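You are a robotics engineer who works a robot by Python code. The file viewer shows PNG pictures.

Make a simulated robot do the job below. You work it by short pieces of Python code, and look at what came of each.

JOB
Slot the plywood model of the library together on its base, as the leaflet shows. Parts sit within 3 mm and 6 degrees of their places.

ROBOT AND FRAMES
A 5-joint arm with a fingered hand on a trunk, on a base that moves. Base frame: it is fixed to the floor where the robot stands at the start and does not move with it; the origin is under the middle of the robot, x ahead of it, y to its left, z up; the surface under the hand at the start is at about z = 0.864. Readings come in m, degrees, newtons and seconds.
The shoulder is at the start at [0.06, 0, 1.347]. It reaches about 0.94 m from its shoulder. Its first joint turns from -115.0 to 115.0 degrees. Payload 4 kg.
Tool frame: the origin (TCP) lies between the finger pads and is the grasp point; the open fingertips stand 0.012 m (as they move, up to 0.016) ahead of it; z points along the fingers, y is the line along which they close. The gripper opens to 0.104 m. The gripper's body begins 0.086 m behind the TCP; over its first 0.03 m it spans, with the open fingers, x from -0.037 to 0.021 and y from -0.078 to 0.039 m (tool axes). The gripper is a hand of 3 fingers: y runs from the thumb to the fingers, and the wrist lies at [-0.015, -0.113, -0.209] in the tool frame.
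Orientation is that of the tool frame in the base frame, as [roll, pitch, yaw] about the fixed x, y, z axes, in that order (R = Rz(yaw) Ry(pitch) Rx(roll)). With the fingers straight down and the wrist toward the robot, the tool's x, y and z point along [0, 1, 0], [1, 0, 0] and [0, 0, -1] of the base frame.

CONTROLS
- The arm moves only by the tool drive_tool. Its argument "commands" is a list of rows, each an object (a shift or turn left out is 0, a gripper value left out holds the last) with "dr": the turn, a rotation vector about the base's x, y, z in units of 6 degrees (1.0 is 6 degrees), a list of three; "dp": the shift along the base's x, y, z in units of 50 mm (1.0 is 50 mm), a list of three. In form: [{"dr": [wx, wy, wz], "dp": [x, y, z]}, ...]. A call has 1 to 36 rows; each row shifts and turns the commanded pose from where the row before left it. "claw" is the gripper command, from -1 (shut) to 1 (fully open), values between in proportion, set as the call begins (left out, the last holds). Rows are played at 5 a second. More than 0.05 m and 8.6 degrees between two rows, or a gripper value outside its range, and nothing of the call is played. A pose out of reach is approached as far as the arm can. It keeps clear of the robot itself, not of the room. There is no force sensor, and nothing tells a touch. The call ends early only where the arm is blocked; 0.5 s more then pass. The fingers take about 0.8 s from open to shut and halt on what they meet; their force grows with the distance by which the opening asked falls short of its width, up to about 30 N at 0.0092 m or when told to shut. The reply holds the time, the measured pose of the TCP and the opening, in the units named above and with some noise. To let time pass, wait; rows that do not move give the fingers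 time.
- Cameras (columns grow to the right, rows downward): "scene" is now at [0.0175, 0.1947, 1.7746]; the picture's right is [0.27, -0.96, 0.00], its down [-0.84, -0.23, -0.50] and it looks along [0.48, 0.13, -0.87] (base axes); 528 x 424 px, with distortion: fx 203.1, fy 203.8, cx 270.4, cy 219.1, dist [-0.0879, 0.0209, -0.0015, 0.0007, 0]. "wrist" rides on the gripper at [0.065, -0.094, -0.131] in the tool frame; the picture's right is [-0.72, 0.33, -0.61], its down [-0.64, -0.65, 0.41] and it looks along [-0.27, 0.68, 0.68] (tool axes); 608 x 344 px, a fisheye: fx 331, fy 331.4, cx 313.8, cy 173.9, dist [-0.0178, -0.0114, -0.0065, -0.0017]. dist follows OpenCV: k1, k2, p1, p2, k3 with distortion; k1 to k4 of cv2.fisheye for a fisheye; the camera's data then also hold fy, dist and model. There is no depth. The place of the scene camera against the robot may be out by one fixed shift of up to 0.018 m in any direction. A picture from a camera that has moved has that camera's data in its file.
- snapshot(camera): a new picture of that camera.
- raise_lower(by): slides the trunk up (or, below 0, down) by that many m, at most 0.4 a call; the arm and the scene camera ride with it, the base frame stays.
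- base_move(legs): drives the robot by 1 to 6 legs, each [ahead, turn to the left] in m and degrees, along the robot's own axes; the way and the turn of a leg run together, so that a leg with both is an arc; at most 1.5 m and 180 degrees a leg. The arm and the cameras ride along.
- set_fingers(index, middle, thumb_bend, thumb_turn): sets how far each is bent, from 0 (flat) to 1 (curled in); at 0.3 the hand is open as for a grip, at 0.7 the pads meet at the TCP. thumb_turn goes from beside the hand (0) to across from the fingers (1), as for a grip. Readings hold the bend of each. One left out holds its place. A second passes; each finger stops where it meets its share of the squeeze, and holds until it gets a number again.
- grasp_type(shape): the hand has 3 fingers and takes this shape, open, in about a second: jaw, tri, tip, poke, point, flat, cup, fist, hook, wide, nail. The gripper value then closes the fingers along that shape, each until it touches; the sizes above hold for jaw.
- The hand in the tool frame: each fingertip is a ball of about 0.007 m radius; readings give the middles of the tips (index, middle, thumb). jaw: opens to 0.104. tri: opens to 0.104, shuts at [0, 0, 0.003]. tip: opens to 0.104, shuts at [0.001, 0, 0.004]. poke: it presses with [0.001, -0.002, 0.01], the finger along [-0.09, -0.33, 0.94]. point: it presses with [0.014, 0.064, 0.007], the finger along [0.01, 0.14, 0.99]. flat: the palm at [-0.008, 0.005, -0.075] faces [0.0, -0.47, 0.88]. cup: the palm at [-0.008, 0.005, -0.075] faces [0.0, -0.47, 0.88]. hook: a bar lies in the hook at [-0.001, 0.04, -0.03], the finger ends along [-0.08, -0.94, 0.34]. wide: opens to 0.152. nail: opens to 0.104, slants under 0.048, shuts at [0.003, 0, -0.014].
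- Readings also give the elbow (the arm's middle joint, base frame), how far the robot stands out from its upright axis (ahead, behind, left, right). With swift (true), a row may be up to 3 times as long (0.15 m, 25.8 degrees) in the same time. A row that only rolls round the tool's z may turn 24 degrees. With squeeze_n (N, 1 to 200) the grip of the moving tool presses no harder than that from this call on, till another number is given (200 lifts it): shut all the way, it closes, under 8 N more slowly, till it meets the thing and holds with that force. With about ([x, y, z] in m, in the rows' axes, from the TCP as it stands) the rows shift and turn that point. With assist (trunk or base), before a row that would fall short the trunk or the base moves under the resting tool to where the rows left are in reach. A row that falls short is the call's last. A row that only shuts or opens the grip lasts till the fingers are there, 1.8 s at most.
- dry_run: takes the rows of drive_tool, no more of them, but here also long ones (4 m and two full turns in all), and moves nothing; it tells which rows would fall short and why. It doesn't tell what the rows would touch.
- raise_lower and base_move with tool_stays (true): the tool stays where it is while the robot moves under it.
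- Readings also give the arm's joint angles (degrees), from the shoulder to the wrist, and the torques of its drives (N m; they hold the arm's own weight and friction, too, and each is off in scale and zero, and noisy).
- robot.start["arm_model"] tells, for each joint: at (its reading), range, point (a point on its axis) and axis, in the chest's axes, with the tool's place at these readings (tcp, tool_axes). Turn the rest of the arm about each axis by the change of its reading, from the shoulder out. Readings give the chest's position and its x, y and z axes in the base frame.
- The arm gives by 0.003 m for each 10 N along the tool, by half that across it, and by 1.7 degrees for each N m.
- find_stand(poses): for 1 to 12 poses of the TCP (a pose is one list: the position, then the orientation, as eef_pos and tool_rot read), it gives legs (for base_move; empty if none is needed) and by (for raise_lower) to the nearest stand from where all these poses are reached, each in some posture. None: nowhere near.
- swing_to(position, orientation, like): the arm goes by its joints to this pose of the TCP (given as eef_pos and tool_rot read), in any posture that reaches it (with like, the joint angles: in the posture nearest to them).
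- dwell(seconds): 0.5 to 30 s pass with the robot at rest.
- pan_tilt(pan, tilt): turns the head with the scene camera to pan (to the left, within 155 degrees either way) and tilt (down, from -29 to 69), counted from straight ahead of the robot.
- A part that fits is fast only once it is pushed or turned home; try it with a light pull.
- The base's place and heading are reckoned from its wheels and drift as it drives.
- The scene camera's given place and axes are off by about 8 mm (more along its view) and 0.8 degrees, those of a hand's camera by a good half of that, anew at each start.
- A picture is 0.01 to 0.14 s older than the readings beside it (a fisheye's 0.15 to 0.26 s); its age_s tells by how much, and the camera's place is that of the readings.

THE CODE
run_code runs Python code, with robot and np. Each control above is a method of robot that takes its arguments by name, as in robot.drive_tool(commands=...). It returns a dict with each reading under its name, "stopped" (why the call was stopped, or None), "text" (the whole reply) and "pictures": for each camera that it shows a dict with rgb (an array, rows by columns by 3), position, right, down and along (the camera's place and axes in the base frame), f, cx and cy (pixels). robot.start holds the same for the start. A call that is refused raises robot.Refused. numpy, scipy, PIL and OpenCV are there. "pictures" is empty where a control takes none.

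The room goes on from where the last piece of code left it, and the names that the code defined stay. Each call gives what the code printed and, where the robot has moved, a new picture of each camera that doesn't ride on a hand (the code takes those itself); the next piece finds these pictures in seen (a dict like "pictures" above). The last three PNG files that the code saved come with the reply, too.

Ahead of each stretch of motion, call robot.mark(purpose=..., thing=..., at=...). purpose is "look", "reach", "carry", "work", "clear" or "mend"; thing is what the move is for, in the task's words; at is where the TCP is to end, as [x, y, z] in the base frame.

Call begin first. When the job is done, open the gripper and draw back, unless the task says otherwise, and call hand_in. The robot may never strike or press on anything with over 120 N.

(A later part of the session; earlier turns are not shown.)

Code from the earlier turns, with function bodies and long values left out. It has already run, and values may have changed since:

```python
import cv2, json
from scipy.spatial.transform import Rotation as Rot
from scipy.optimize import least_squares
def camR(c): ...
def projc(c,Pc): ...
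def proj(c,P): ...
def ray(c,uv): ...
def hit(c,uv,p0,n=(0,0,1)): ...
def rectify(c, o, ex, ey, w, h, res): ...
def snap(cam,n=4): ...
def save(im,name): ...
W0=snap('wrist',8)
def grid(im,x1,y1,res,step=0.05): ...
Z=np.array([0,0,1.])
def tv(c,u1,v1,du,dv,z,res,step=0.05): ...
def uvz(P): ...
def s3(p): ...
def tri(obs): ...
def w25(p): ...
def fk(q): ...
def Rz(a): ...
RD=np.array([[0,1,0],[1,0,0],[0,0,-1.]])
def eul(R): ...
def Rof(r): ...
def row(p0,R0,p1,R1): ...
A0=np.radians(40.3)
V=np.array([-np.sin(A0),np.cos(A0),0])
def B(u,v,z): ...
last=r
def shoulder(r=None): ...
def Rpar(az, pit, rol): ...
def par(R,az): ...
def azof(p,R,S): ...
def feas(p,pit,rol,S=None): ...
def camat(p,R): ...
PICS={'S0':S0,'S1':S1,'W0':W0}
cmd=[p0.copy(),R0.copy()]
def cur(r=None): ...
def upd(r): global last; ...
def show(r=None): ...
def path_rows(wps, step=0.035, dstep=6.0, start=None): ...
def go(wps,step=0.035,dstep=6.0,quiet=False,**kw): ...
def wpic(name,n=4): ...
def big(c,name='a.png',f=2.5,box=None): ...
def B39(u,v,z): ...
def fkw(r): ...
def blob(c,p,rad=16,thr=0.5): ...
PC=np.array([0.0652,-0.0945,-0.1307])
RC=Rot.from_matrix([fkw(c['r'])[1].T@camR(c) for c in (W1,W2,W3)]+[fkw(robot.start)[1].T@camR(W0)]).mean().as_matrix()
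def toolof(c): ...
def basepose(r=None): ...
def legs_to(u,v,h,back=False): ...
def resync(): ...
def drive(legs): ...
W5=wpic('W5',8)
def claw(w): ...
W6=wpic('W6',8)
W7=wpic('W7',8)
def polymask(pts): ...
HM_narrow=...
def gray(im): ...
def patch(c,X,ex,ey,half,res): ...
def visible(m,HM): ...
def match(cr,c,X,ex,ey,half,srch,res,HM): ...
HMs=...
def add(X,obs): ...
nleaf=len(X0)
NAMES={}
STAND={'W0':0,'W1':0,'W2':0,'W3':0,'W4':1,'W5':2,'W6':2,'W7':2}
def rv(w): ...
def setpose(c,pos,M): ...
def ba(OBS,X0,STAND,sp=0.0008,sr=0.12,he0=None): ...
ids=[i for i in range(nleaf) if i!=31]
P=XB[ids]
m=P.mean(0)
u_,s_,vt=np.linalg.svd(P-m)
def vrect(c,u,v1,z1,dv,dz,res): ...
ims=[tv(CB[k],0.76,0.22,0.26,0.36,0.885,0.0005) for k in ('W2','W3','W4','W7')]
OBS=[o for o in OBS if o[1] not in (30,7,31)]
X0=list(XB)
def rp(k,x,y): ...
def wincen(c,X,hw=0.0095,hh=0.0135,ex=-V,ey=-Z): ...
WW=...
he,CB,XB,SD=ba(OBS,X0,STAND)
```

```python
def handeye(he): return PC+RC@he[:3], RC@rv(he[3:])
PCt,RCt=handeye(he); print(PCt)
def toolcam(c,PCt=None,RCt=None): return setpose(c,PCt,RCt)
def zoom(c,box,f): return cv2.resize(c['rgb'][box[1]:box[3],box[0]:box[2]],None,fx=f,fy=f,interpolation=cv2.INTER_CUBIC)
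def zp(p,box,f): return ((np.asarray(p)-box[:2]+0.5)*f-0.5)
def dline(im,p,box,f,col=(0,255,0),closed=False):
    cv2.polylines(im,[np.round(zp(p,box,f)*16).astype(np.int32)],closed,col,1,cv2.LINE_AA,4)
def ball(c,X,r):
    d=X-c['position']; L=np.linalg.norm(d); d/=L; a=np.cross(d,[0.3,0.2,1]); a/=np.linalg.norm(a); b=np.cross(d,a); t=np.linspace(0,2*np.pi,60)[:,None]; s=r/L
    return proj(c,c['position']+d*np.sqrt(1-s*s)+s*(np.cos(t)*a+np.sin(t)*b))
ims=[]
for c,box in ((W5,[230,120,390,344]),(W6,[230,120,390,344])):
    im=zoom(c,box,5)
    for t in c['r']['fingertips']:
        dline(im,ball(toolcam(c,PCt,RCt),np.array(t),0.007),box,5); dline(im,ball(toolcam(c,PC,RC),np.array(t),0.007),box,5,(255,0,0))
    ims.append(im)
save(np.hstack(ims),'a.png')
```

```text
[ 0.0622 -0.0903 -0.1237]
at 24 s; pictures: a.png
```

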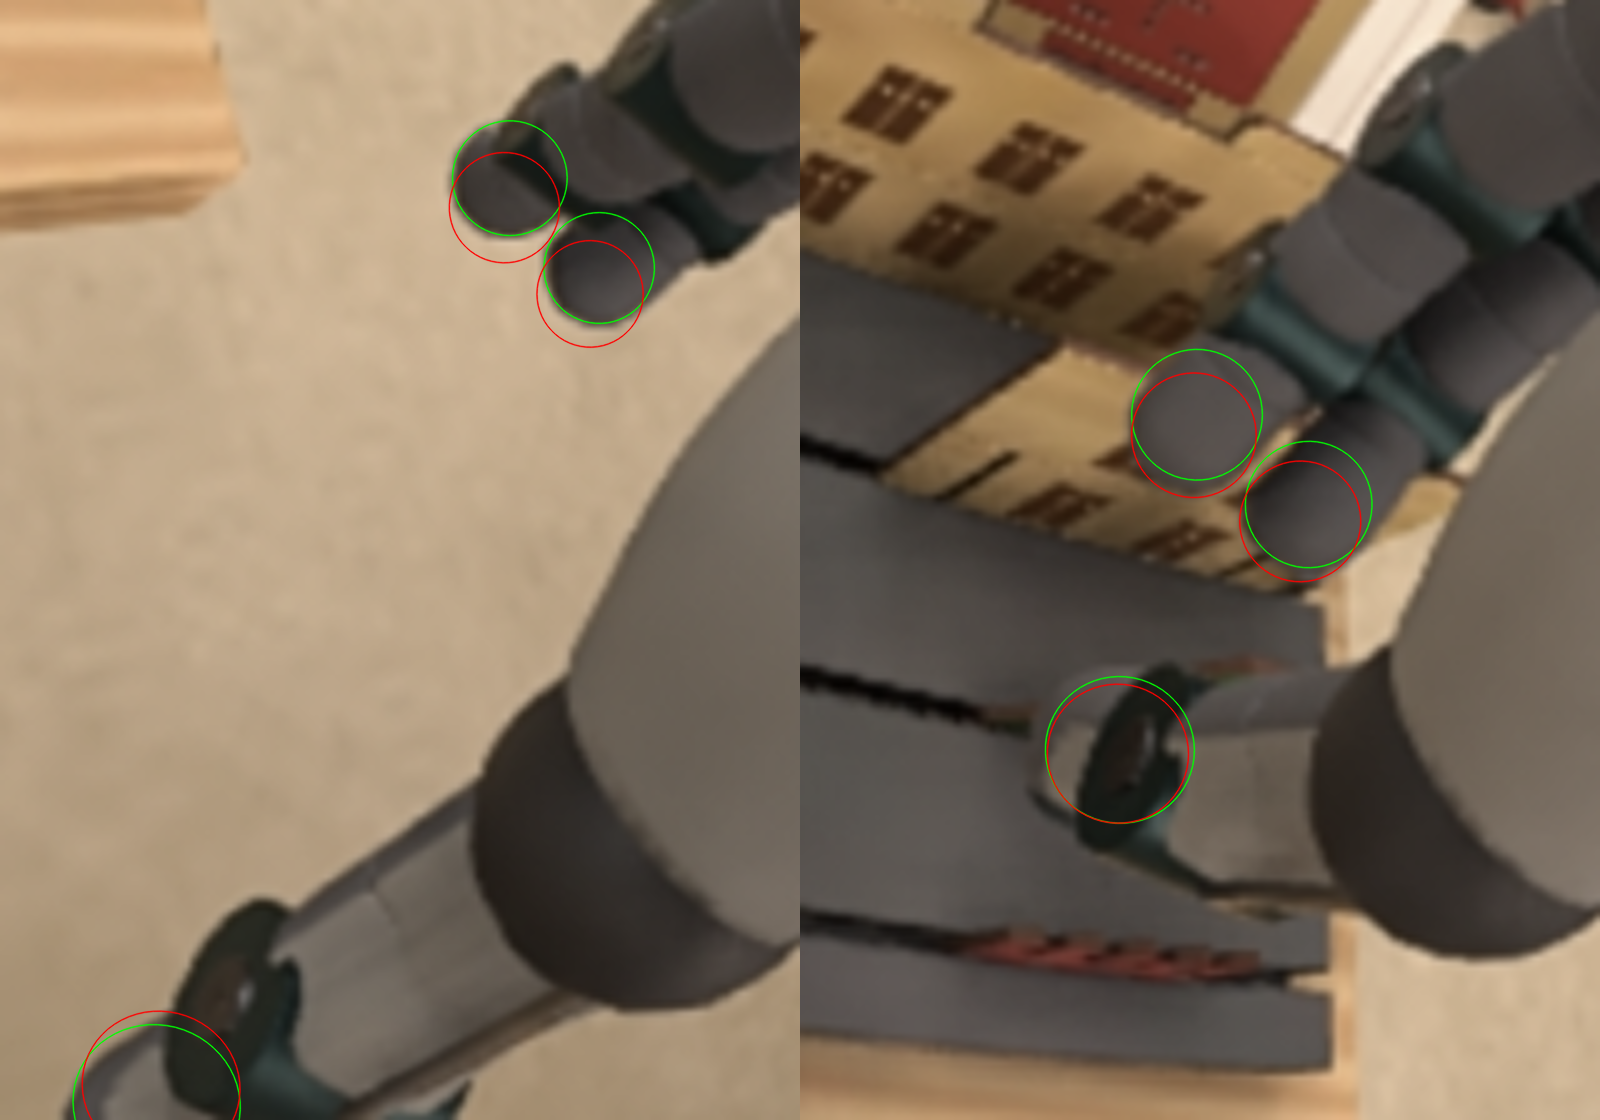

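```python
def rectp(cx,cy,hx,hy): return np.array([[cx-hx,cy-hy],[cx+hx,cy-hy],[cx+hx,cy+hy],[cx-hx,cy+hy]])
def circ(cx,cy,r,n=24): t=np.arange(n)*2*np.pi/n; return np.c_[cx+r*np.cos(t),cy+r*np.sin(t)]
def platepolys(q):
    a,b,cu,c1,c2,tu,tv_,gu,gv=q[:9]; w,l,lt,lg,r=q[9:14]
    return {'bl':rectp(a,b,w,l),'br':rectp(a,-b,w,l),'fl':rectp(-a,b,w,l),'fr':rectp(-a,-b,w,l),'c1':circ(cu,c1,r),'c2':circ(cu,c2,r),'c3':circ(cu,-c2,r),'c4':circ(cu,-c1,r),
            'tl':rectp(tu,tv_,w,lt),'tr':rectp(tu,-tv_,w,lt),'gl':rectp(gu,gv,w,lg),'gr':rectp(gu,-gv,w,lg)}
def pcent(p):
    x,y=p[:,0],p[:,1]; x1,y1=np.roll(x,-1),np.roll(y,-1); cr=x*y1-x1*y; A=cr.sum()/2
    return np.array([((x+x1)*cr).sum(),((y+y1)*cr).sum()])/(6*A)
def densify(p,n=4): 
    q=np.roll(p,-1,0); return np.concatenate([p+(q-p)*k/n for k in range(n)],1).reshape(-1,p.shape[1])
from scipy.special import erf
def sdpoly(P,poly):
    a=poly[None]; b=np.roll(poly,-1,0)[None]; e=b-a; w=P[:,None]-a; t=np.clip((w*e).sum(-1)/((e*e).sum(-1)+1e-18),0,1); d=np.sqrt(((w-e*t[...,None])**2).sum(-1).min(1))
    cond=((a[...,1]>P[:,None,1])!=(b[...,1]>P[:,None,1]))&(P[:,None,0]<a[...,0]+e[...,0]*(P[:,None,1]-a[...,1])/(e[...,1]+1e-18))
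    return np.where(cond.sum(1)%2==1,-d,d)
def lin(c): return (c['rgb'].astype(float)/255)**2.2
def cover(poly,x0,y0,w,h,sig,ss=6):
    m=np.zeros((h*ss,w*ss),np.uint8); cv2.fillPoly(m,[np.round(((poly-[x0,y0]+0.5)*ss-0.5)*16).astype(np.int32)],255,cv2.LINE_8,4)
    return m
def darkcen(c,poly,ch=0,pad=3.5):
    # centroid offset of a dark patch on a light ground, poly in px
    for it in range(3):
        x0,y0=np.floor(poly.min(0)-pad-3).astype(int); x1,y1=np.ceil(poly.max(0)+pad+3).astype(int)
        if x0<0 or y0<0 or x1>607 or y1>343: return None
        J,I=np.mgrid[y0:y1+1,x0:x1+1]; P=np.c_[I.ravel(),J.ravel()].astype(float); sd=sdpoly(P,poly); g=c['rgb'][y0:y1+1,x0:x1+1,ch].ravel().astype(float)
        ring=(sd>pad-1)&(sd<pad+1.5); A=np.c_[np.ones(len(P)),P-P.mean(0)]; co=np.linalg.lstsq(A[ring],g[ring],rcond=None)[0]; bg=A@co
        d=np.clip(1-g/bg-0.04,0,None)*np.clip(pad-sd,0,1)
        if d.sum()<1e-3: return None
        cen=(d[:,None]*P).sum(0)/d.sum(); poly=poly+(cen-pcent(poly))
    return cen,np.std((g-bg)[ring])/bg.mean(),d.sum()/abs(cv2.contourArea(poly.astype(np.float32)))
q0=np.array([.035,.0396,-.0695,.042,.016,-.077,.0995,-.11,.0478,.0016,.012,.008,.015,.006])
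Tm0=np.eye(4); Tm0[:3,:3]=Rz(np.degrees(A0)+0.5); Tm0[:3,3]=B(.4653,.0417,.8745)   # model -> BA frame
def cam_in(c,T): return setpose(c,T[:3,:3]@c['position']+T[:3,3],T[:3,:3]@camR(c))
CM={k:cam_in(CB[k],np.linalg.inv(Tm0)) for k in CB}
def z0(p,z=0): return np.c_[p,np.full(len(p),z)]
PO={k:{} for k in ('W3','W4')}
for k in PO:
    for n,p in platepolys(q0).items():
        o=darkcen(PICS[k],proj(CM[k],z0(densify(p)))); PO[k][n]=o[0]; 
        if k=='W3': print(n,hit(CM[k],o[0],0.0)[0][:2]*1000,np.round(o[1:],3))
def nudge(c,e): return setpose(c,c['position']+e[:3],rv(e[3:6])@camR(c))
def res(x):
    q=np.r_[x[0],0.0396,x[1:8],q0[9:]]; PP=platepolys(q); r=[]
    for i,k in enumerate(PO):
        c=nudge(CM[k],x[8+6*i:14+6*i])
        for n in PP: r.append(pcent(proj(c,z0(densify(PP[n]))))-PO[k][n])
    return np.concatenate(r)
s_=least_squares(res,np.r_[q0[0],q0[2:9],np.zeros(12)],x_scale=1e-3); print(np.std(s_.fun),s_.x[:8]*1000,s_.x[8:].reshape(2,6)*[1e3,1e3,1e3,57.3,57.3,57.3]); print(s_.fun.round(2))
```

```text
bl [34.8053 39.4906] [0.004 0.673]
br [ 34.4931 -39.8511] [0.008 0.671]
fl [-34.3978  39.7311] [0.006 0.71 ]
fr [-34.775  -39.3464] [0.014 0.716]
c1 [-69.0965  41.987 ] [0.008 0.779]
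c2 [-69.299   16.2853] [0.008 0.79 ]
c3 [-69.4983 -15.5169] [0.013 0.807]
c4 [-69.5876 -41.2468] [0.012 0.798]
tl [-76.7156  97.5363] [0.005 0.738]
tr [-77.7481 -96.6621] [0.01  0.731]
gl [-108.6864   48.0461] [0.011 0.753]
gr [-109.2367  -46.8724] [0.011 0.743]
0.06298062050056642 [  34.4764  -69.1218   41.6774   15.9125  -77.0444   97.3307 -108.8212   47.7526] [[ 1.773  -0.9272  0.6789  0.0255  0.3676  0.3147]
 [ 1.2912 -0.9948  0.3042  0.0385  0.2514  0.3143]]
[ 0.1   0.01 -0.08 -0.03  0.03  0.01 -0.05  0.   -0.05  0.02  0.02 -0.02  0.02 -0.06 -0.01 -0.01 -0.01  0.01  0.04  0.06 -0.    0.04 -0.01 -0.01  0.07  0.06
  0.18  0.2  -0.08 -0.05 -0.01 -0.05 -0.09  0.04  0.01 -0.    0.05 -0.01 -0.05 -0.02 -0.1  -0.01 -0.05 -0.16 -0.03  0.04  0.09 -0.04]
at 24 s; pictures: none, as the robot has not moved
```

```python
QP=np.r_[s_.x[0],0.0396,s_.x[1:8],q0[9:]]
C3=nudge(CM['W3'],s_.x[8:14]); C4=nudge(CM['W4'],s_.x[14:20])
from scipy.ndimage import gaussian_filter
def softcover(poly,x0,y0,w,h,sig,ss=4):
    J,I=np.mgrid[0:h*ss,0:w*ss]; P=np.c_[(I.ravel()+0.5)/ss-0.5+x0,(J.ravel()+0.5)/ss-0.5+y0]; m=np.clip(0.5-sdpoly(P,poly)*ss,0,1).reshape(h*ss,w*ss)
    m=gaussian_filter(m,sig*ss); return m.reshape(h,ss,w,ss).mean((1,3))
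for gam in (1.0,2.2):
  for n in ('fl','fr','gl','tl','c2','c3'):
    p=platepolys(QP)[n]; cen=p.mean(0); pp=proj(C3,z0(p)); x0,y0=np.floor(pp.min(0)-5).astype(int); w,h=(np.ceil(pp.max(0)+5).astype(int)-[x0,y0])
    g=C3['rgb'][y0:y0+h,x0:x0+w,0]/255.
    def res(x):
        pl=cen+x[:2]*1e-3+(p-cen)*x[2:4]; m=softcover(proj(C3,z0(pl)),x0,y0,w,h,x[4]); return ((x[5]**gam*(1-m)+x[6]**gam*m)**(1/gam)-g).ravel()
    s2=least_squares(res,[0,0,1,1,0.8,0.95,0.12],diff_step=1e-2,bounds=([-2,-2,.5,.5,.2,.5,0.01],[2,2,2,2,2,1.3,.5]))
    print(gam,n,'size',((p.max(0)-p.min(0))*s2.x[2:4]*1000).round(2),s2.x[[0,1,4,5,6]].round(3),'rms %.4f'%np.std(s2.fun))
```

```text
1.0 fl size [ 2.84 24.22] [-0.046  0.026  0.786  0.986  0.111] rms 0.0135
1.0 fr size [ 2.83 23.98] [-0.004 -0.048  0.844  0.936  0.09 ] rms 0.0176
1.0 gl size [ 2.94 30.03] [-0.089 -0.033  0.666  0.938  0.108] rms 0.0905
1.0 tl size [ 3.03 16.13] [-0.017 -0.033  0.693  0.992  0.146] rms 0.0111
1.0 c2 size [11.82 11.95] [-0.035  0.014  0.75   0.949  0.128] rms 0.0181
1.0 c3 size [11.78 11.85] [-0.079 -0.003  0.775  0.907  0.095] rms 0.0247
2.2 fl size [ 3.63 24.72] [-0.045  0.035  0.668  0.986  0.128] rms 0.0129
2.2 fr size [ 3.71 24.51] [-0.003 -0.044  0.711  0.936  0.116] rms 0.0174
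2.2 gl size [ 3.54 30.51] [-0.092 -0.029  0.567  0.938  0.114] rms 0.0905
2.2 tl size [ 3.64 16.6 ] [-0.018 -0.031  0.598  0.992  0.155] rms 0.0106
2.2 c2 size [12.48 12.58] [-0.031  0.019  0.649  0.95   0.13 ] rms 0.0181
2.2 c3 size [12.5  12.52] [-0.076 -0.002  0.66   0.907  0.097] rms 0.0247
at 24 s; pictures: none, as the robot has not moved
```

```python
def T4(R,p): T=np.eye(4); T[:3,:3]=R; T[:3,3]=p; return T
def Tc(c): return T4(camR(c),c['position'])
inv=np.linalg.inv
def ap(T,P): return np.asarray(P)@T[:3,:3].T+T[:3,3]
D=Tc(C3)@inv(Tc(CM['W3'])); yaw=np.degrees(Rot.from_matrix(D[:3,:3]).as_rotvec()[2])
Dm=T4(Rz(yaw),[0,0,0]); Dm[:3,3]=ap(D,[0,0,0]); print(yaw,Dm[:3,3])
TBM=Dm@inv(Tm0)   # BA frame -> model frame
CM={k:cam_in(CB[k],TBM) for k in CB}; XM=ap(TBM,XB)
QP[9:]=[0.0018,0.0123,0.0083,0.0153,0.00625]
for n,i in NAMES.items():
    if n[0] in 'r' or n[1].isdigit() and n[0] in 'fb': print(n,(XM[i]*1000).round(1))
Tct=T4(RCt,PCt)     # camera -> tool
def Ttool_o(c): p,R=toolof(c); return T4(R,p)
def Ttool_m(cm): return Tc(cm)@inv(Tct)
TOM=Ttool_m(CM['W7'])@inv(Ttool_o(W7)); print(np.degrees(Rot.from_matrix(TOM[:3,:3]).as_rotvec()),'tool',Ttool_m(CM['W7'])[:3,3],'shoulder',ap(TOM,shoulder()))
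ct=toolcam(W0,PCt,RCt)
for zt in (0.025,0.035,0.045,0.055):
    print(zt,[proj(ct,[x,-0.002,zt]).round().tolist() for x in (0.086,0.052,0.028,-0.018,-0.028,-0.052,-0.086)])
def mrect(c,x1,y1,dx,dy,z,res,step=0.02): return grid(rectify(c,[x1,y1,z],[0,-1,0],[-1,0,0],dy,dx,res),x1,y1,res,step)
def xrect(c,x,y1,z1,dy,dz,res,step=0.02): return grid(rectify(c,[x,y1,z1],[0,-1,0],[0,0,-1],dy,dz,res),z1,y1,res,step)
save(np.vstack([mrect(CM[k],0.09,-0.15,0.21,0.45,0.003,0.0003) for k in ('W6','W0')]),'a.png')
save(np.vstack([xrect(CM[k],0.0235,-0.16,0.085,0.45,0.095,0.0003) for k in ('W0','W6','W7')]),'b.png')
```

```text
0.314705945653264 [ 0.0001 -0.     -0.0003]
rbl [254.4 -14.8   4.2]
rfl [184.4 -13.8   4.9]
rc [218.9 -53.9   4.8]
rbr [253.  -94.1   4.9]
rfr [183.3 -93.6   5.5]
f1 [  66.1 -227.1   54. ]
f2 [  66.  -253.    54.1]
f3 [  66.1 -312.7   54.1]
f4 [  66.1 -338.6   54.1]
f5 [  64.3 -227.1   23.3]
f6 [  64.1 -252.8   23.4]
f8 [  64.5 -338.7   23.3]
b1 [  66.1 -436.1   54.2]
b2 [  65.9 -463.7   54.4]
b3 [  65.8 -491.6   54.4]
b4 [  65.8 -519.3   54.7]
[ -0.1799   0.0456 -38.6998] tool [ 0.0441 -0.2579  0.1347] shoulder [-0.494  -0.2864  0.3389]
0.025 [[157.0, 148.0], [206.0, 190.0], [242.0, 219.0], [306.0, 267.0], [318.0, 276.0], [346.0, 295.0], [381.0, 318.0]]
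0.035 [[153.0, 157.0], [200.0, 197.0], [234.0, 224.0], [295.0, 270.0], [308.0, 279.0], [335.0, 298.0], [370.0, 320.0]]
0.045 [[149.0, 165.0], [194.0, 203.0], [227.0, 229.0], [286.0, 273.0], [298.0, 281.0], [325.0, 300.0], [359.0, 321.0]]
0.055 [[145.0, 172.0], [189.0, 209.0], [220.0, 233.0], [278.0, 276.0], [289.0, 284.0], [316.0, 301.0], [350.0, 323.0]]
at 24 s; pictures: a.png, b.png
```

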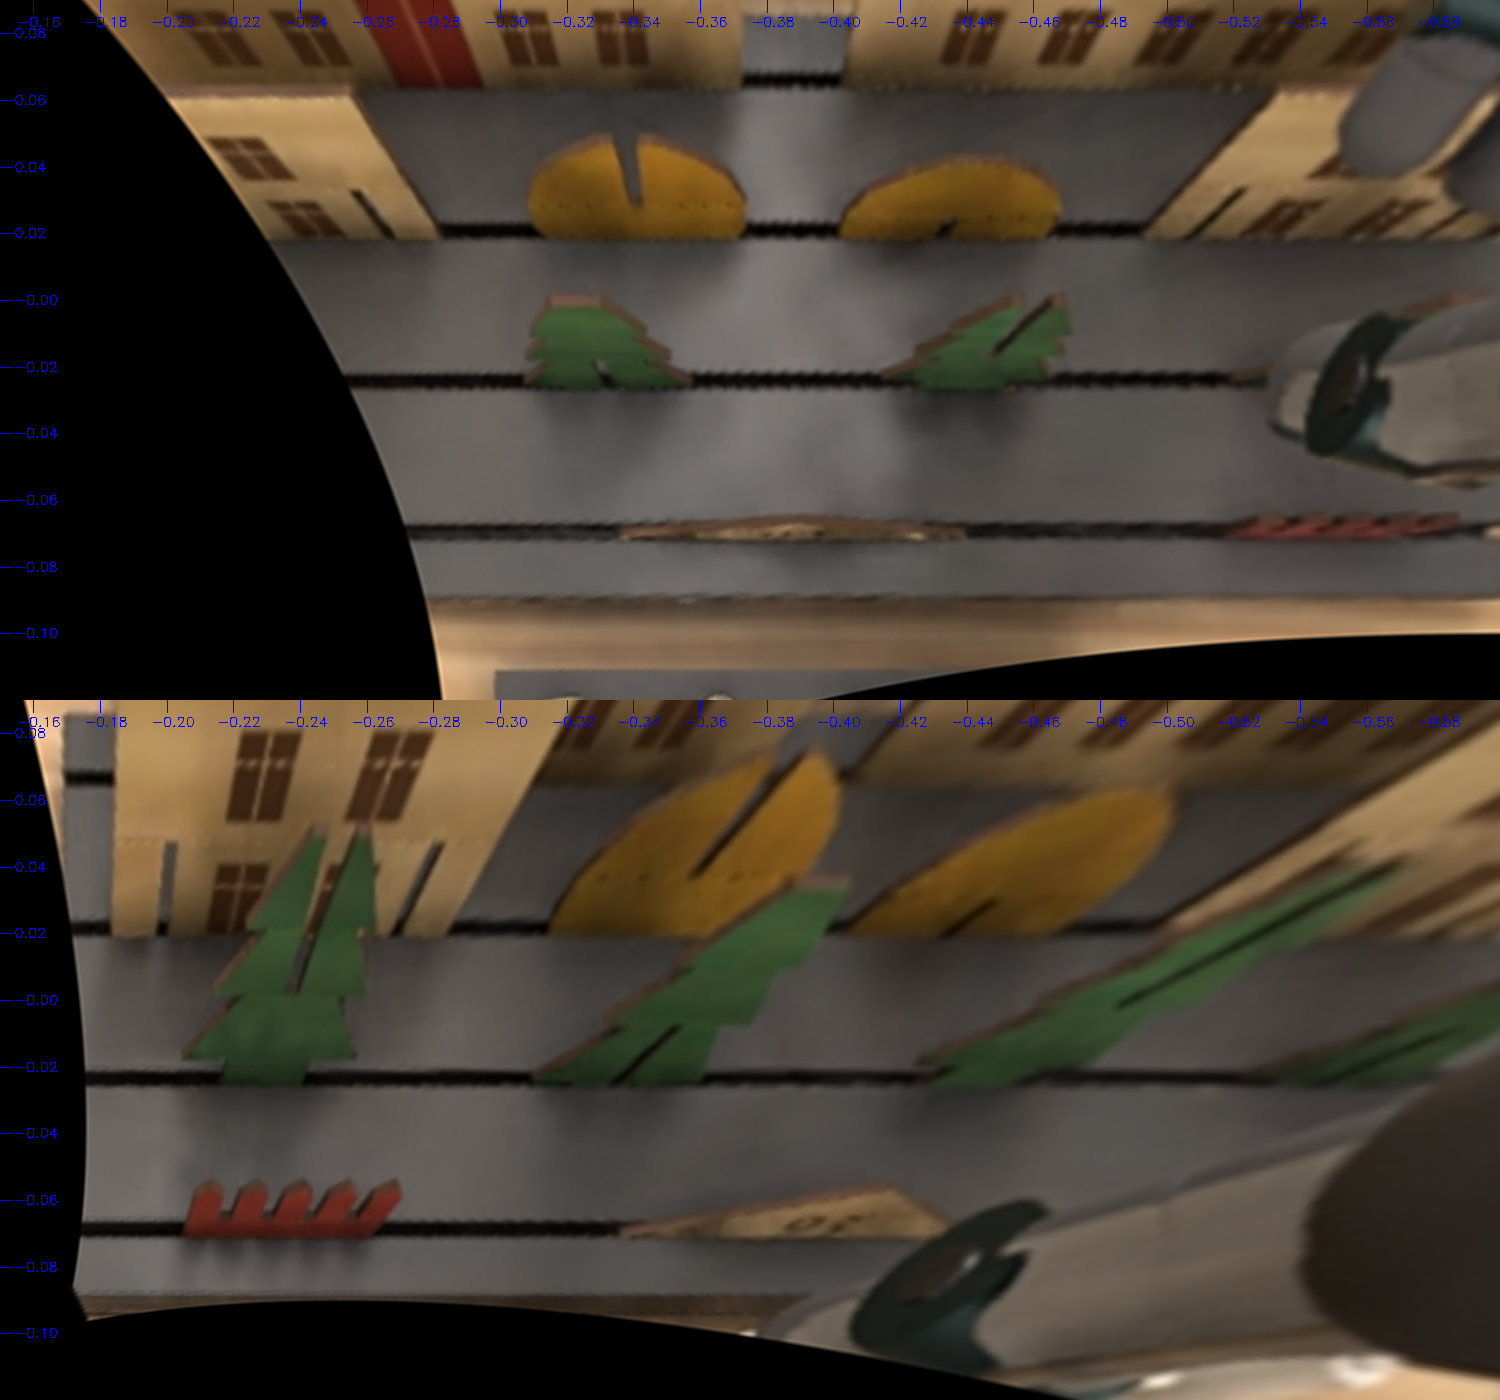

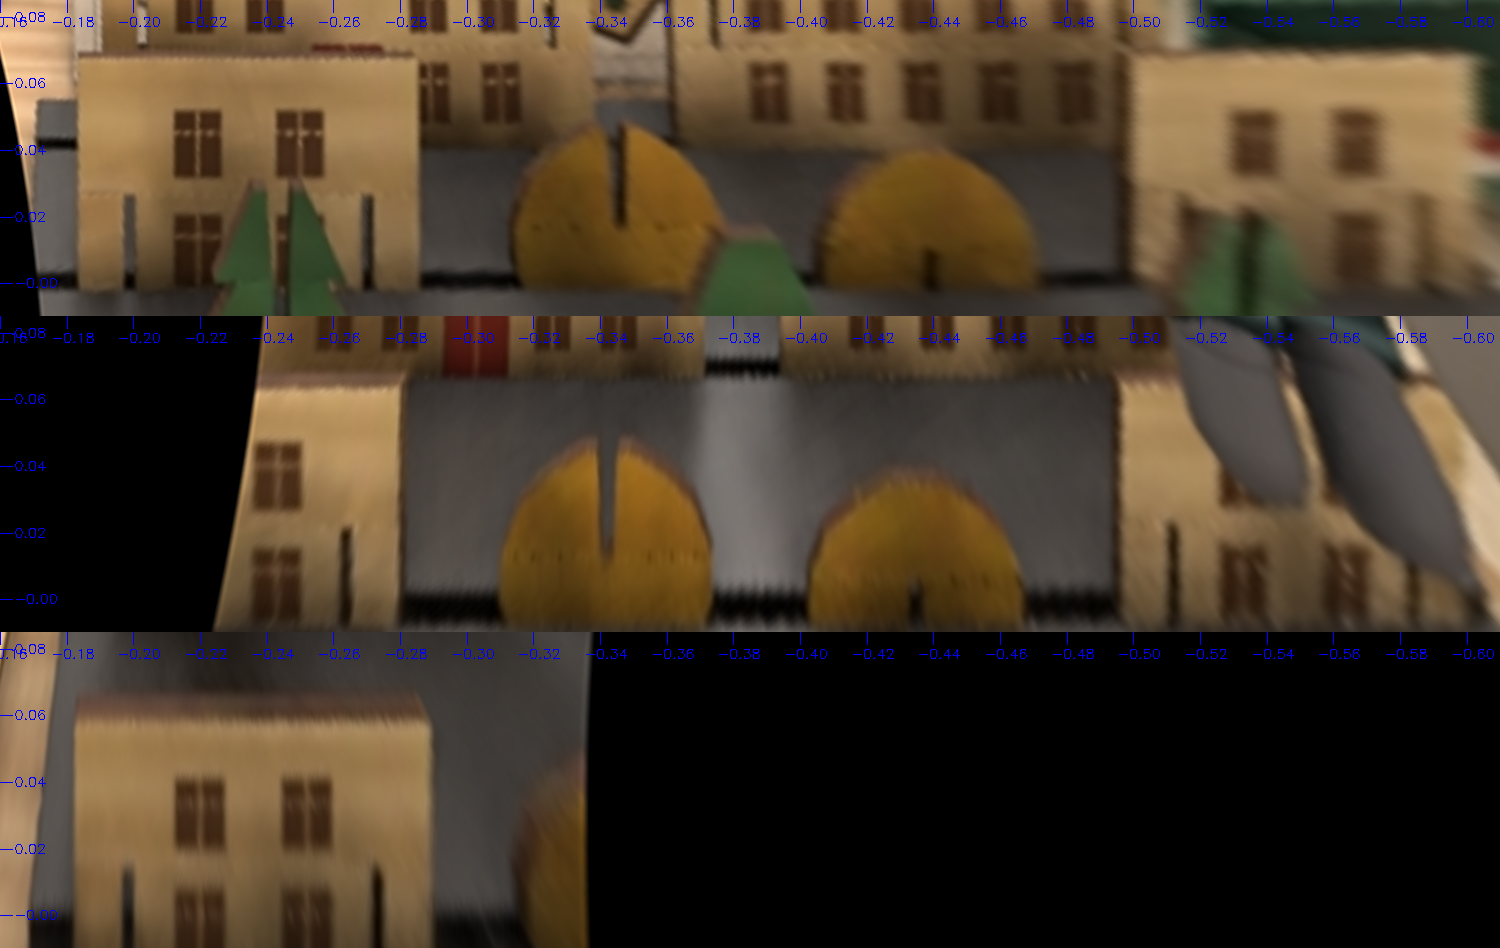

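```python
for n,p,x in [('thumb IP disc',(296,272),0.008),('thumb back of IP',(292,291),0.002),('thumb mid back',(315,301),0.0),('thumb mid back2',(335,300),0.0),('thumb MCP back',(362,310),0.0),('thumb MCP left',(333,272),0.009),('thenar back',(440,270),-0.002),('index DIP disc',(318,176),0.013),('index PIP disc',(351,140),0.014)]:
    print(n,(hit(ct,p,[x,0,0],[1,0,0])[0]*1000).round(1))
print(hit(ct,(275,319),[0.008,0,0],[1,0,0]))
X,e=tri([(CM['W0'],w25([357,421])),(CM['W7'],w25([662,781])),(CM['W6'],w25([97,240]))]); print('side wall TR',X,e)
X,e=tri([(CM['W0'],w25([63,334])),(CM['W7'],w25([340,541]))]); print('side wall TL',X,e)
```

```text
thumb IP disc [  8.  -31.9 -17.6]
thumb back of IP [  2.  -36.   -9.3]
thumb mid back [  0.  -41.9 -25.6]
thumb mid back2 [  0.  -43.2 -37.5]
thumb MCP back [  0.  -49.2 -52.5]
thumb MCP left [  9.  -38.5 -43.9]
thenar back [ -2.  -40.1 -77.8]
index DIP disc [13.  26.3 -8. ]
index PIP disc [ 14.   40.  -29.2]
[[ 0.008  -0.0534 -0.0171]]
side wall TR [ 0.0203 -0.2828  0.0702] [np.float64(0.6964093384348817), np.float64(1.1336549761155068), np.float64(0.9095331738649669)]
side wall TL [ 0.0182 -0.1835  0.0711] [np.float64(0.6041175132112149), np.float64(0.8131178518233184)]
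at 24 s; pictures: none, as the robot has not moved
```

```python
NP=[8]
def pic(n=6):
    name='W%d'%NP[0]; NP[0]+=1; c=wpic(name,n); c['name']=name; cmd[0],cmd[1]=toolof(c); global C_; C_=c; return c
def camm(c,T=None):
    # camera in the model frame, from the readings and the present odometry correction
    M=(TOM if T is None else T)@Ttool_o(c)@Tct; return setpose(c,M[:3,3],M[:3,:3])
def setTOM(c,cm):
    global TOM; TOM=Ttool_m(cm)@inv(Ttool_o(c))
def solve(p,Rd,w=(1,0.03,1),S=None):
    # p,Rd in model frame -> (p odom, pit, rol), residual about the tool's axes (deg)
    Ti=inv(TOM); po=ap(Ti,p); Ro=Ti[:3,:3]@Rd; S=shoulder() if S is None else S
    f=lambda x: np.degrees(Rot.from_matrix(Ro.T@feas(po,x[0],x[1],S)).as_rotvec())
    s=least_squares(lambda x:f(x)*w,par(Ro,azof(po,Ro,S))); return (po,s.x[0],s.x[1]),f(s.x)
def Rm(yaw=0,pit=0,a=0):
    # tool down, y at azimuth yaw, fingers leaning forward by pit, and turned by a about the tool's y
    return Rz(yaw)@Rot.from_euler('y',-pit,degrees=True).as_matrix()@RD@Rot.from_euler('y',a,degrees=True).as_matrix()
def descr(T):
    e=np.degrees(Rot.from_matrix(RD.T@T[:3,:3]).as_euler('ZXY')); return 'p %s yaw %.2f pit %.2f a %.2f'%((T[:3,3]*1000).round(2),-e[0],-e[1],e[2])
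def mark(purpose,thing,p): robot.mark(purpose=purpose,thing=thing,at=[float(x) for x in ap(inv(TOM),p)])
def mv(wps,w=(1,0.03,1),step=0.035,dstep=6.0,settle=0,**kw):
    L=[]
    for x in wps:
        t,e=solve(np.array(x[0],float),x[1],w); L.append(t+tuple(x[2:3]))
    rows,pp,RR=path_rows(L,step,dstep); rows+= [{'dp':[0,0,0]}]*settle
    r=upd(robot.drive_tool(commands=rows,**kw)); c=pic()
    ex=[l for l in r['text'].split('\n') if 'short' in l or 'block' in l]
    print(c['name'],'t',r['time'],r['stopped'] or '',ex or '','| rd-cmd',(TOM[:3,:3]@(cmd[0]-pp)*1000).round(2),(TOM[:3,:3]@np.degrees(Rot.from_matrix(cmd[1]@RR.T).as_rotvec())).round(2),'res',e.round(2),'open',r['opening'],'tq',[r['joint torques'][i] for i in (0,1,3,5,6)])
    c['aim']=TOM@T4(RR,pp)
    return c
cmd[0],cmd[1]=toolof(W7)
print(descr(T4(Rm(10,5,3),[0,0,0])))
mark('reach','front wall',[0.0672,-0.279,0.05])
c=mv([([0.0692,-0.279,0.102],Rm(-0.1,-2))],claw=claw(0.017))
cm=camm(c); print(descr(Ttool_m(cm)),last['fingertips'])
for n in ('f1','f2','f5','f6'):
    X=XM[NAMES[n]]; print(n,proj(cm,X),wincen(cm,X,ex=np.array([0,-1.,0]))-proj(cm,X))
big(c)
```

```text
p [0. 0. 0.] yaw 10.00 pit 5.00 a 3.00
W8 t 25.3   | rd-cmd [-1.38  1.7  -3.31] [ 0.06  0.11 -0.  ] res [ 0.   -0.57  0.  ] open 0.0175 tq [0.01, -16.63, -4.57, -0.79, 0.01]
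p [  67.82 -277.3    98.69] yaw -0.10 pit -2.11 a -0.51 [[0.0058, 0.0151, 0.0042], [-0.0114, 0.0156, 0.003], [-0.0005, -0.0162, 0.0024]]
f1 [198.0484 201.8999] [1.7463 3.1723]
f2 [232.8894 229.7669] [1.6577 2.6846]
f5 [181.8558 218.3199] [1.9221 2.8408]
f6 [212.5417 242.5949] [2.1052 2.3254]
at 25 s; pictures: scene, a.png
```

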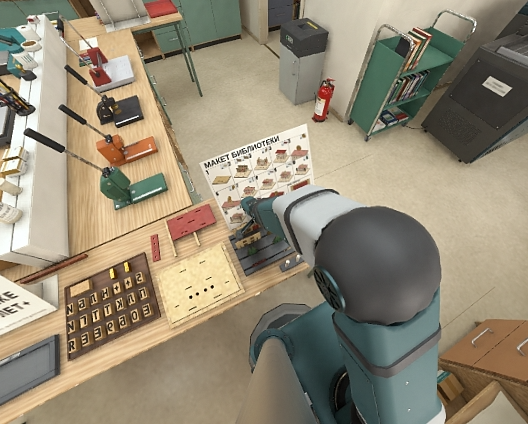

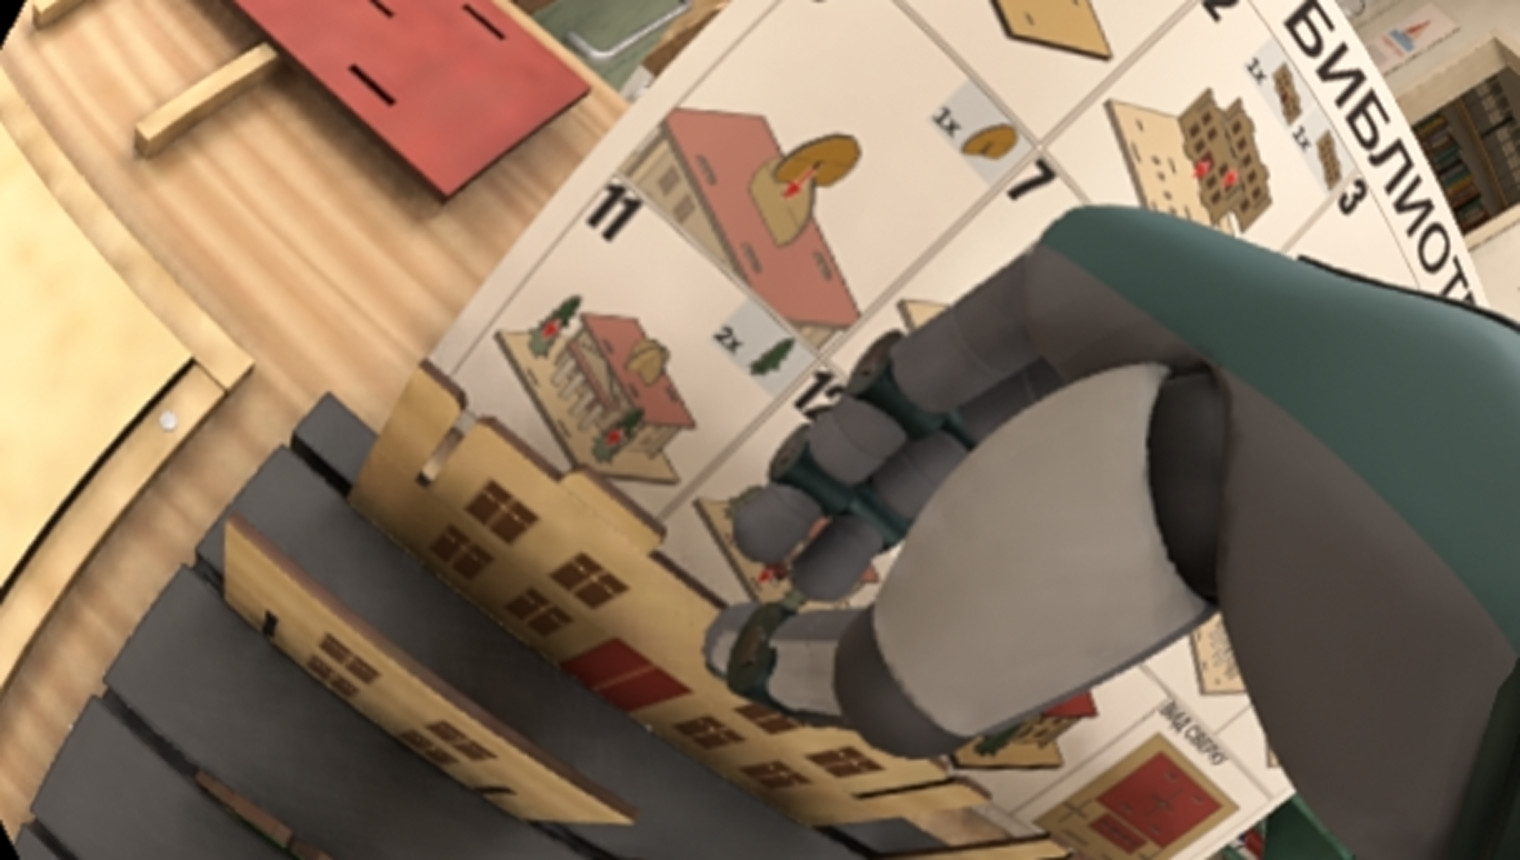

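```python
ids=sorted({o[1] for o in OBS if o[1]<nleaf}); P=XM[ids]; mL=P.mean(0); nL=np.linalg.svd(P-mL)[2][2]; nL*=np.sign(nL[2]); print(nL,((P-mL)@nL*1000).round(1))
exL=np.cross(Z,nL); exL/=np.linalg.norm(exL); eyL=np.cross(exL,nL); tlL=hit(CM['W1'],w25([476,148]),mL,nL)[0]; print(tlL,exL,eyL)
# leaflet mosaic: best view for each point
RESL=0.0004; hL,wL=int(0.305/RESL),int(0.42/RESL); I,J=np.meshgrid(np.arange(wL),np.arange(hL)); PL=tlL+I[...,None]*RESL*exL+J[...,None]*RESL*eyL
LM=[]
def addleaf(k,cm,HM,bmax=0.24,every=0.018):
    n=0
    for a in np.arange(0.02,0.40,every):
        for b in np.arange(0.02,bmax,every):
            X=tlL+a*exL+b*eyL; T,m=patch(cm,X,exL,eyL,0.011,0.0005)
            if not visible(m,HM): continue
            ar=abs(np.cross(m[0,-1]-m[0,0],m[-1,0]-m[0,0]))
            if ar<150: continue
            gy,gx=np.gradient(cv2.GaussianBlur(T,(0,0),2)); ev=np.linalg.eigvalsh([[np.mean(gx*gx),np.mean(gx*gy)],[np.mean(gx*gy),np.mean(gy*gy)]])
            if ev[0]<4: continue
            old=[l for l in LM if np.linalg.norm(l['X']-X)<1e-4]
            if old and old[0]['ar']>ar: continue
            for l in old: LM.remove(l) if False else None
            LM[:]=[l for l in LM if np.linalg.norm(l['X']-X)>=1e-4]+[dict(X=X,ref=cm,ar=ar,k=k)]; n+=1
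    return n
for k,bm in (('W0',0.205),('W1',0.27),('W6',0.235),('W7',0.25)): print(k,addleaf(k,CM[k],HMs[k],bm))
HM=polymask([(675,690),(690,590),(720,490),(770,420),(850,330),(1060,190),(1200,200),(1520,300),(1520,860),(1300,860),(1200,660),(920,790),(720,740)])
def pnp(c0,obs,sp=0.01,sr=(0.2,0.2,1.5),sig=0.15):
    # obs: list of (X or polygon, px)
    X=np.array([o[0] for o in obs]); q=np.array([o[1] for o in obs])
    def res(e):
        r=(proj(nudge(c0,e),X)-q).ravel()/sig; r=np.sign(r)*np.sqrt(4*np.log1p(r*r/4))
        return np.r_[r,e[:3]/sp,np.degrees(e[3:])/sr]
    s=least_squares(lambda e:np.r_[(proj(nudge(c0,e),X)-q).ravel()/sig,e[:3]/sp,np.degrees(e[3:])/sr],np.zeros(6),x_scale=1e-3,loss='soft_l1')
    s=least_squares(res,s.x,x_scale=1e-3); cm=nudge(c0,s.x); r=np.linalg.norm(proj(cm,X)-q,axis=1)
    return cm,r,np.sqrt(np.diag(inv(s.jac.T@s.jac)))
def leafobs(cm,srch=0.008,HM_=None):
    obs=[]; HM_=HM if HM_ is None else HM_
    for l in LM:
        q=proj(cm,l['X'])
        if not(15<q[0]<595 and 5<q[1]<339) or HM_[int(q[1]),int(q[0])]: continue
        m=match(l['ref'],cm,l['X'],exL,eyL,0.011,srch,0.0005,HM_)
        if m and m[1]>0.9: obs.append((l['X'],m[0]))
    return obs
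def winobs(cm,names): return [(XM[NAMES[n]],wincen(cm,XM[NAMES[n]],ex=np.array([0,-1.,0]))) for n in names]
def report(c,cm,r,sd):
    T=Ttool_m(cm); print(' vis',descr(T),'n',len(r),'med %.2f'%np.median(r),'sd',(sd*[1e3,1e3,1e3,57.3,57.3,57.3]).round(2))
    if 'aim' in c: print('   vis-aim',((T[:3,3]-c['aim'][:3,3])*1000).round(2),np.degrees(Rot.from_matrix(T[:3,:3]@c['aim'][:3,:3].T).as_rotvec()).round(2),' vis-read',((T[:3,3]-Ttool_m(camm(c))[:3,3])*1000).round(2))
    CM[c['name']]=cm
obs=leafobs(cm)+winobs(cm,['f1','f2','f5','f6'])
c8,r_,sd=pnp(cm,obs); report(c,c8,r_,sd); print(r_.round(2))
```

```text
[-0.8632 -0.0009  0.5049] [-1.1 -0.5 -0.5 -0.4 -0.7 -0.1 -0.8  0.5  0.2 -0.2  0.2  0.3  0.   0.3  0.   0.2  0.2  0.4  0.3  0.7  0.5  0.7  0.5  0.8  0.4  0.7  0.6  0.3  0.6 -1.3 -0.9
 -0.8 -1.1]
[ 0.2587 -0.1858  0.2495] [ 0.001 -1.     0.   ] [-0.5049 -0.0005 -0.8632]
W0 60
W1 79
W6 40
W7 18
 vis p [  67.72 -275.55   99.53] yaw -0.30 pit -1.97 a -0.19 n 41 med 0.21 sd [0.09 0.1  0.18 0.02 0.04 0.02]
   vis-aim [-1.48  3.45 -2.47] [ 0.39 -0.03 -0.22]  vis-read [-0.1   1.75  0.84]
[0.43 0.36 0.31 0.32 0.47 0.14 0.32 0.13 0.21 0.18 0.08 0.12 0.15 0.07 0.02 0.1  0.21 0.1  0.1  0.18 0.29 0.01 0.2  0.25 0.21 0.27 0.2  0.14 0.23 0.49 0.37
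 0.67 0.47 0.05 0.35 0.83 0.49 0.21 0.29 0.05 0.2 ]
at 25 s; pictures: none, as the robot has not moved
```

```python
obs=leafobs(CM['W7'],HM_=HM_narrow)+winobs(CM['W7'],['f1','f2','f5','f6'])
c7,r_,sd=pnp(CM['W7'],obs); print(descr(Ttool_m(CM['W7']))); print(descr(Ttool_m(c7)),np.median(r_))
print(last['text'])
r=upd(robot.dwell(seconds=0.6)); print(r['text'])
aim=c['aim']; c=pic(); c['aim']=aim
cm=camm(c); obs=leafobs(c8|{'rgb':c['rgb']})+winobs(c8|{'rgb':c['rgb']},['f1','f2','f5','f6'])
c9,r_,sd=pnp(cm,obs); report(c,c9,r_,sd)
```

```text
p [  44.1  -257.88  134.74] yaw 1.35 pit -0.16 a 0.00
p [  43.99 -257.7   134.81] yaw 1.27 pit -0.18 a -0.04 0.12579002332879566
time: 25.3
eef_pos: [0.5624, 0.1491, 0.9742]
tool_rot: [-178.1, 0.5, 128.6]
opening: 0.0175
shape: jaw
bend: [0.64, 0.63, 0.64, 1.0]
fingertips: [[0.0058, 0.0151, 0.0042], [-0.0114, 0.0156, 0.003], [-0.0005, -0.0162, 0.0024]]
joint angles: [-88.3, 36.2, 0.0, 111.2, 0.0, -2.4, -0.6]
joint torques: [0.01, -16.63, -1.25, -4.57, -0.03, -0.79, 0.01]
elbow: [0.3132, -0.0658, 1.4682]
joints allow a turn about the tool's z of: [0.0, 0.0]
trunk travel left (down, up): [-0.728, 0.262]
robot x, y, heading: [0.0944, -0.1619, -49.9]
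stands out: [0.286, 0.286, 0.615, 0.326]
chest position: [0.0924, -0.1633, 1.2133]
chest axes: [[0.6412, -0.7674, 0.0001], [0.7674, 0.6412, -0.0002], [0.0001, 0.0002, 1.0]]
head pan, tilt: [62.1, 63.9]
time: 25.9
eef_pos: [0.5628, 0.149, 0.9742]
tool_rot: [-178.0, 0.3, 128.7]
opening: 0.0175
shape: jaw
bend: [0.64, 0.64, 0.63, 1.0]
fingertips: [[0.0061, 0.0157, 0.0047], [-0.0114, 0.0156, 0.003], [-0.0005, -0.0162, 0.0024]]
joint angles: [-88.2, 36.2, 0.0, 111.2, 0.0, -2.5, -0.6]
joint torques: [-0.4, -16.03, -1.32, -5.14, -0.03, -0.79, 0.06]
elbow: [0.3132, -0.0658, 1.4682]
trunk travel left (down, up): [-0.728, 0.262]
robot x, y, heading: [0.0944, -0.1619, -49.9]
stands out: [0.286, 0.286, 0.616, 0.326]
chest position: [0.0925, -0.1634, 1.2133]
chest axes: [[0.6412, -0.7674, 0.0], [0.7674, 0.6412, -0.0003], [0.0002, 0.0002, 1.0]]
head pan, tilt: [62.1, 63.9]
 vis p [  67.52 -276.44  100.41] yaw -0.32 pit -1.84 a -0.25 n 41 med 0.19 sd [0.09 0.1  0.17 0.02 0.04 0.02]
   vis-aim [-1.68  2.56 -1.59] [ 0.32 -0.16 -0.23]  vis-read [-0.47  1.09  1.76]
at 26 s; pictures: scene
```

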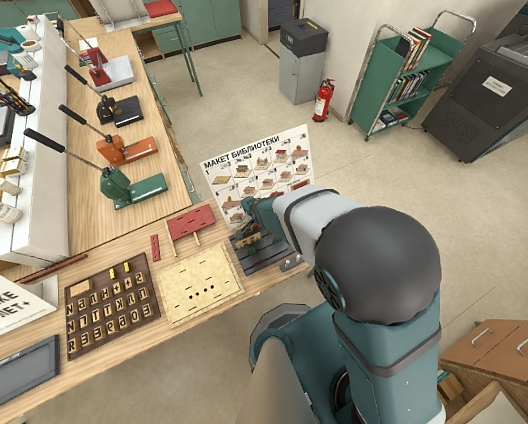

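```python
def loc_rack(c,init=None,wins=()):
    cm=camm(c); ci=cm if init is None else init|{'rgb':c['rgb']}
    obs=leafobs(ci)+winobs(ci,wins); cm,r_,sd=pnp(cm,obs); report(c,cm,r_,sd); return cm
for i in range(2):
    r=upd(robot.dwell(seconds=0.6)); c=pic(); c['aim']=aim; print(r['eef_pos'],r['joint angles'],r['joint torques'],c['age_s'])
    c9=loc_rack(c,c9,['f1','f2','f5','f6'])
```

```text
[0.5628, 0.149, 0.9741] [-88.2, 36.2, 0.0, 111.2, 0.0, -2.5, -0.6] [-0.4, -16.45, -1.24, -4.93, -0.08, -0.79, 0.06] 0.228
 vis p [  67.74 -276.38  100.17] yaw -0.31 pit -1.83 a -0.23 n 41 med 0.21 sd [0.09 0.1  0.18 0.02 0.04 0.02]
   vis-aim [-1.46  2.62 -1.83] [ 0.34 -0.18 -0.23]  vis-read [-0.26  1.15  1.62]
[0.5628, 0.1491, 0.9741] [-88.2, 36.2, 0.0, 111.2, 0.0, -2.5, -0.6] [-0.41, -16.38, -1.23, -4.84, -0.07, -0.74, 0.03] 0.23
 vis p [  67.77 -276.34  100.15] yaw -0.32 pit -1.81 a -0.24 n 41 med 0.18 sd [0.09 0.09 0.17 0.02 0.04 0.02]
   vis-aim [-1.43  2.66 -1.85] [ 0.33 -0.19 -0.23]  vis-read [-0.29  1.1   1.49]
at 27 s; pictures: scene
```

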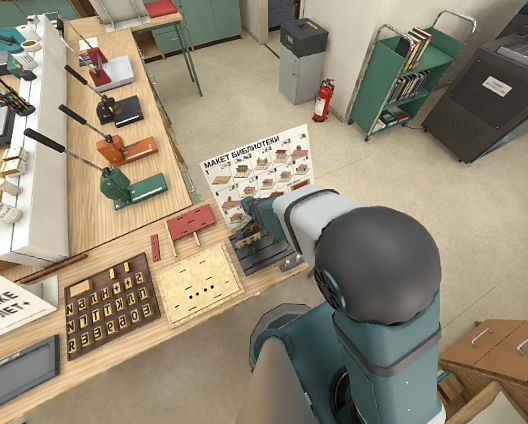

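```python
setTOM(c,c9)
c=mv([([0.0675,-0.2763,0.050],Rm(-0.1,-2))],step=0.02,settle=3)
cm=loc_rack(c,wins=['f1','f2','f5','f6']); setTOM(c,cm); big(c)
```

```text
W12 t 28.4   | rd-cmd [ 0.36 -1.42  1.11] [-0.16 -0.1   0.09] res [ 0.   -0.34  0.  ] open 0.0175 tq [-0.42, -17.68, -4.08, -0.78, 0.05]
 vis p [  67.57 -277.33   51.68] yaw 0.08 pit -2.00 a -0.38 n 26 med 0.16 sd [0.09 0.18 0.23 0.04 0.06 0.05]
   vis-aim [ 0.07 -1.03  1.68] [-0.04  0.    0.18]  vis-read [-0.29  0.39  0.56]
at 28 s; pictures: scene, a.png
```

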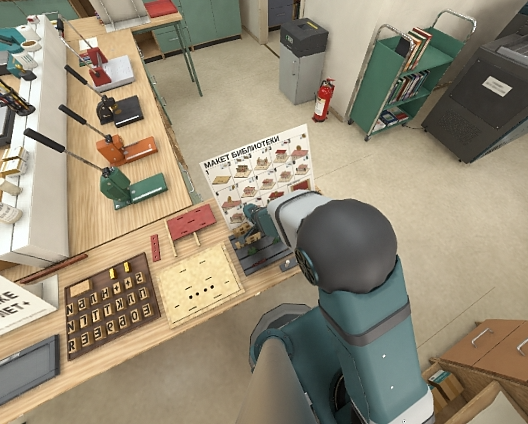

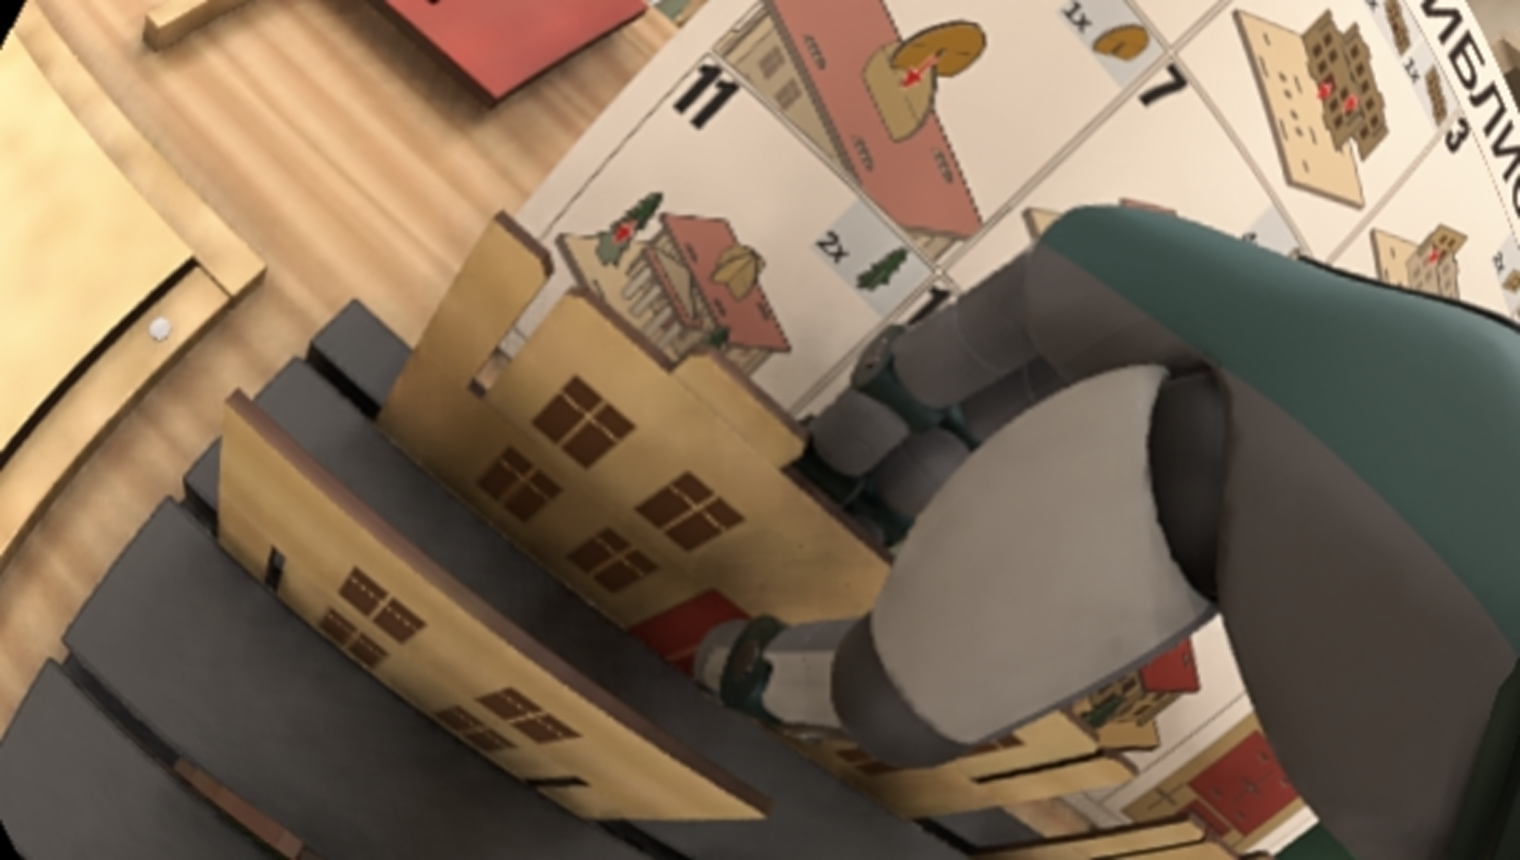

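```python
def grip(w,**kw):
    r=upd(robot.drive_tool(commands=[{'dp':[0,0,0]}]*kw.pop('n',2),claw=(-1 if w is None else claw(w)),**kw)); c=pic()
    print(c['name'],'t',r['time'],r['stopped'] or '','open',r['opening'],r['fingertips'],r['bend'],'tq',[r['joint torques'][i] for i in (0,1,3,5,6)]); return c
c=grip(None,n=4); cm=loc_rack(c); big(c,'a.png',2)
if -0.001<last['opening']<0.006:
    mark('carry','front wall',[-0.0345,0.006,0.05])
    c=mv([([0.0675,-0.2773,0.075],Rm(-0.1,-2),0.01),([0.060,-0.2773,0.15],Rm(-0.1,0))],step=0.03,settle=2); big(c,'b.png')
```

```text
W13 t 30.0  open 0.0 [[0.0046, 0.0052, 0.0023], [-0.0126, 0.0049, 0.0036], [-0.0004, -0.007, 0.0016]] [0.71, 0.7, 0.7, 1.0] tq [-0.65, -16.72, -3.77, -0.64, 0.08]
 vis p [  67.64 -277.23   51.91] yaw -0.06 pit -2.03 a -0.48 n 22 med 0.15 sd [0.22 0.47 0.38 0.07 0.11 0.11]
W14 t 31.8   | rd-cmd [-2.14  0.03  1.38] [0.06 0.36 0.01] res [ 0.   -0.26  0.  ] open 0.0 tq [-0.4, -14.98, -5.68, -0.74, 0.07]
at 32 s; pictures: scene, a.png, b.png
```

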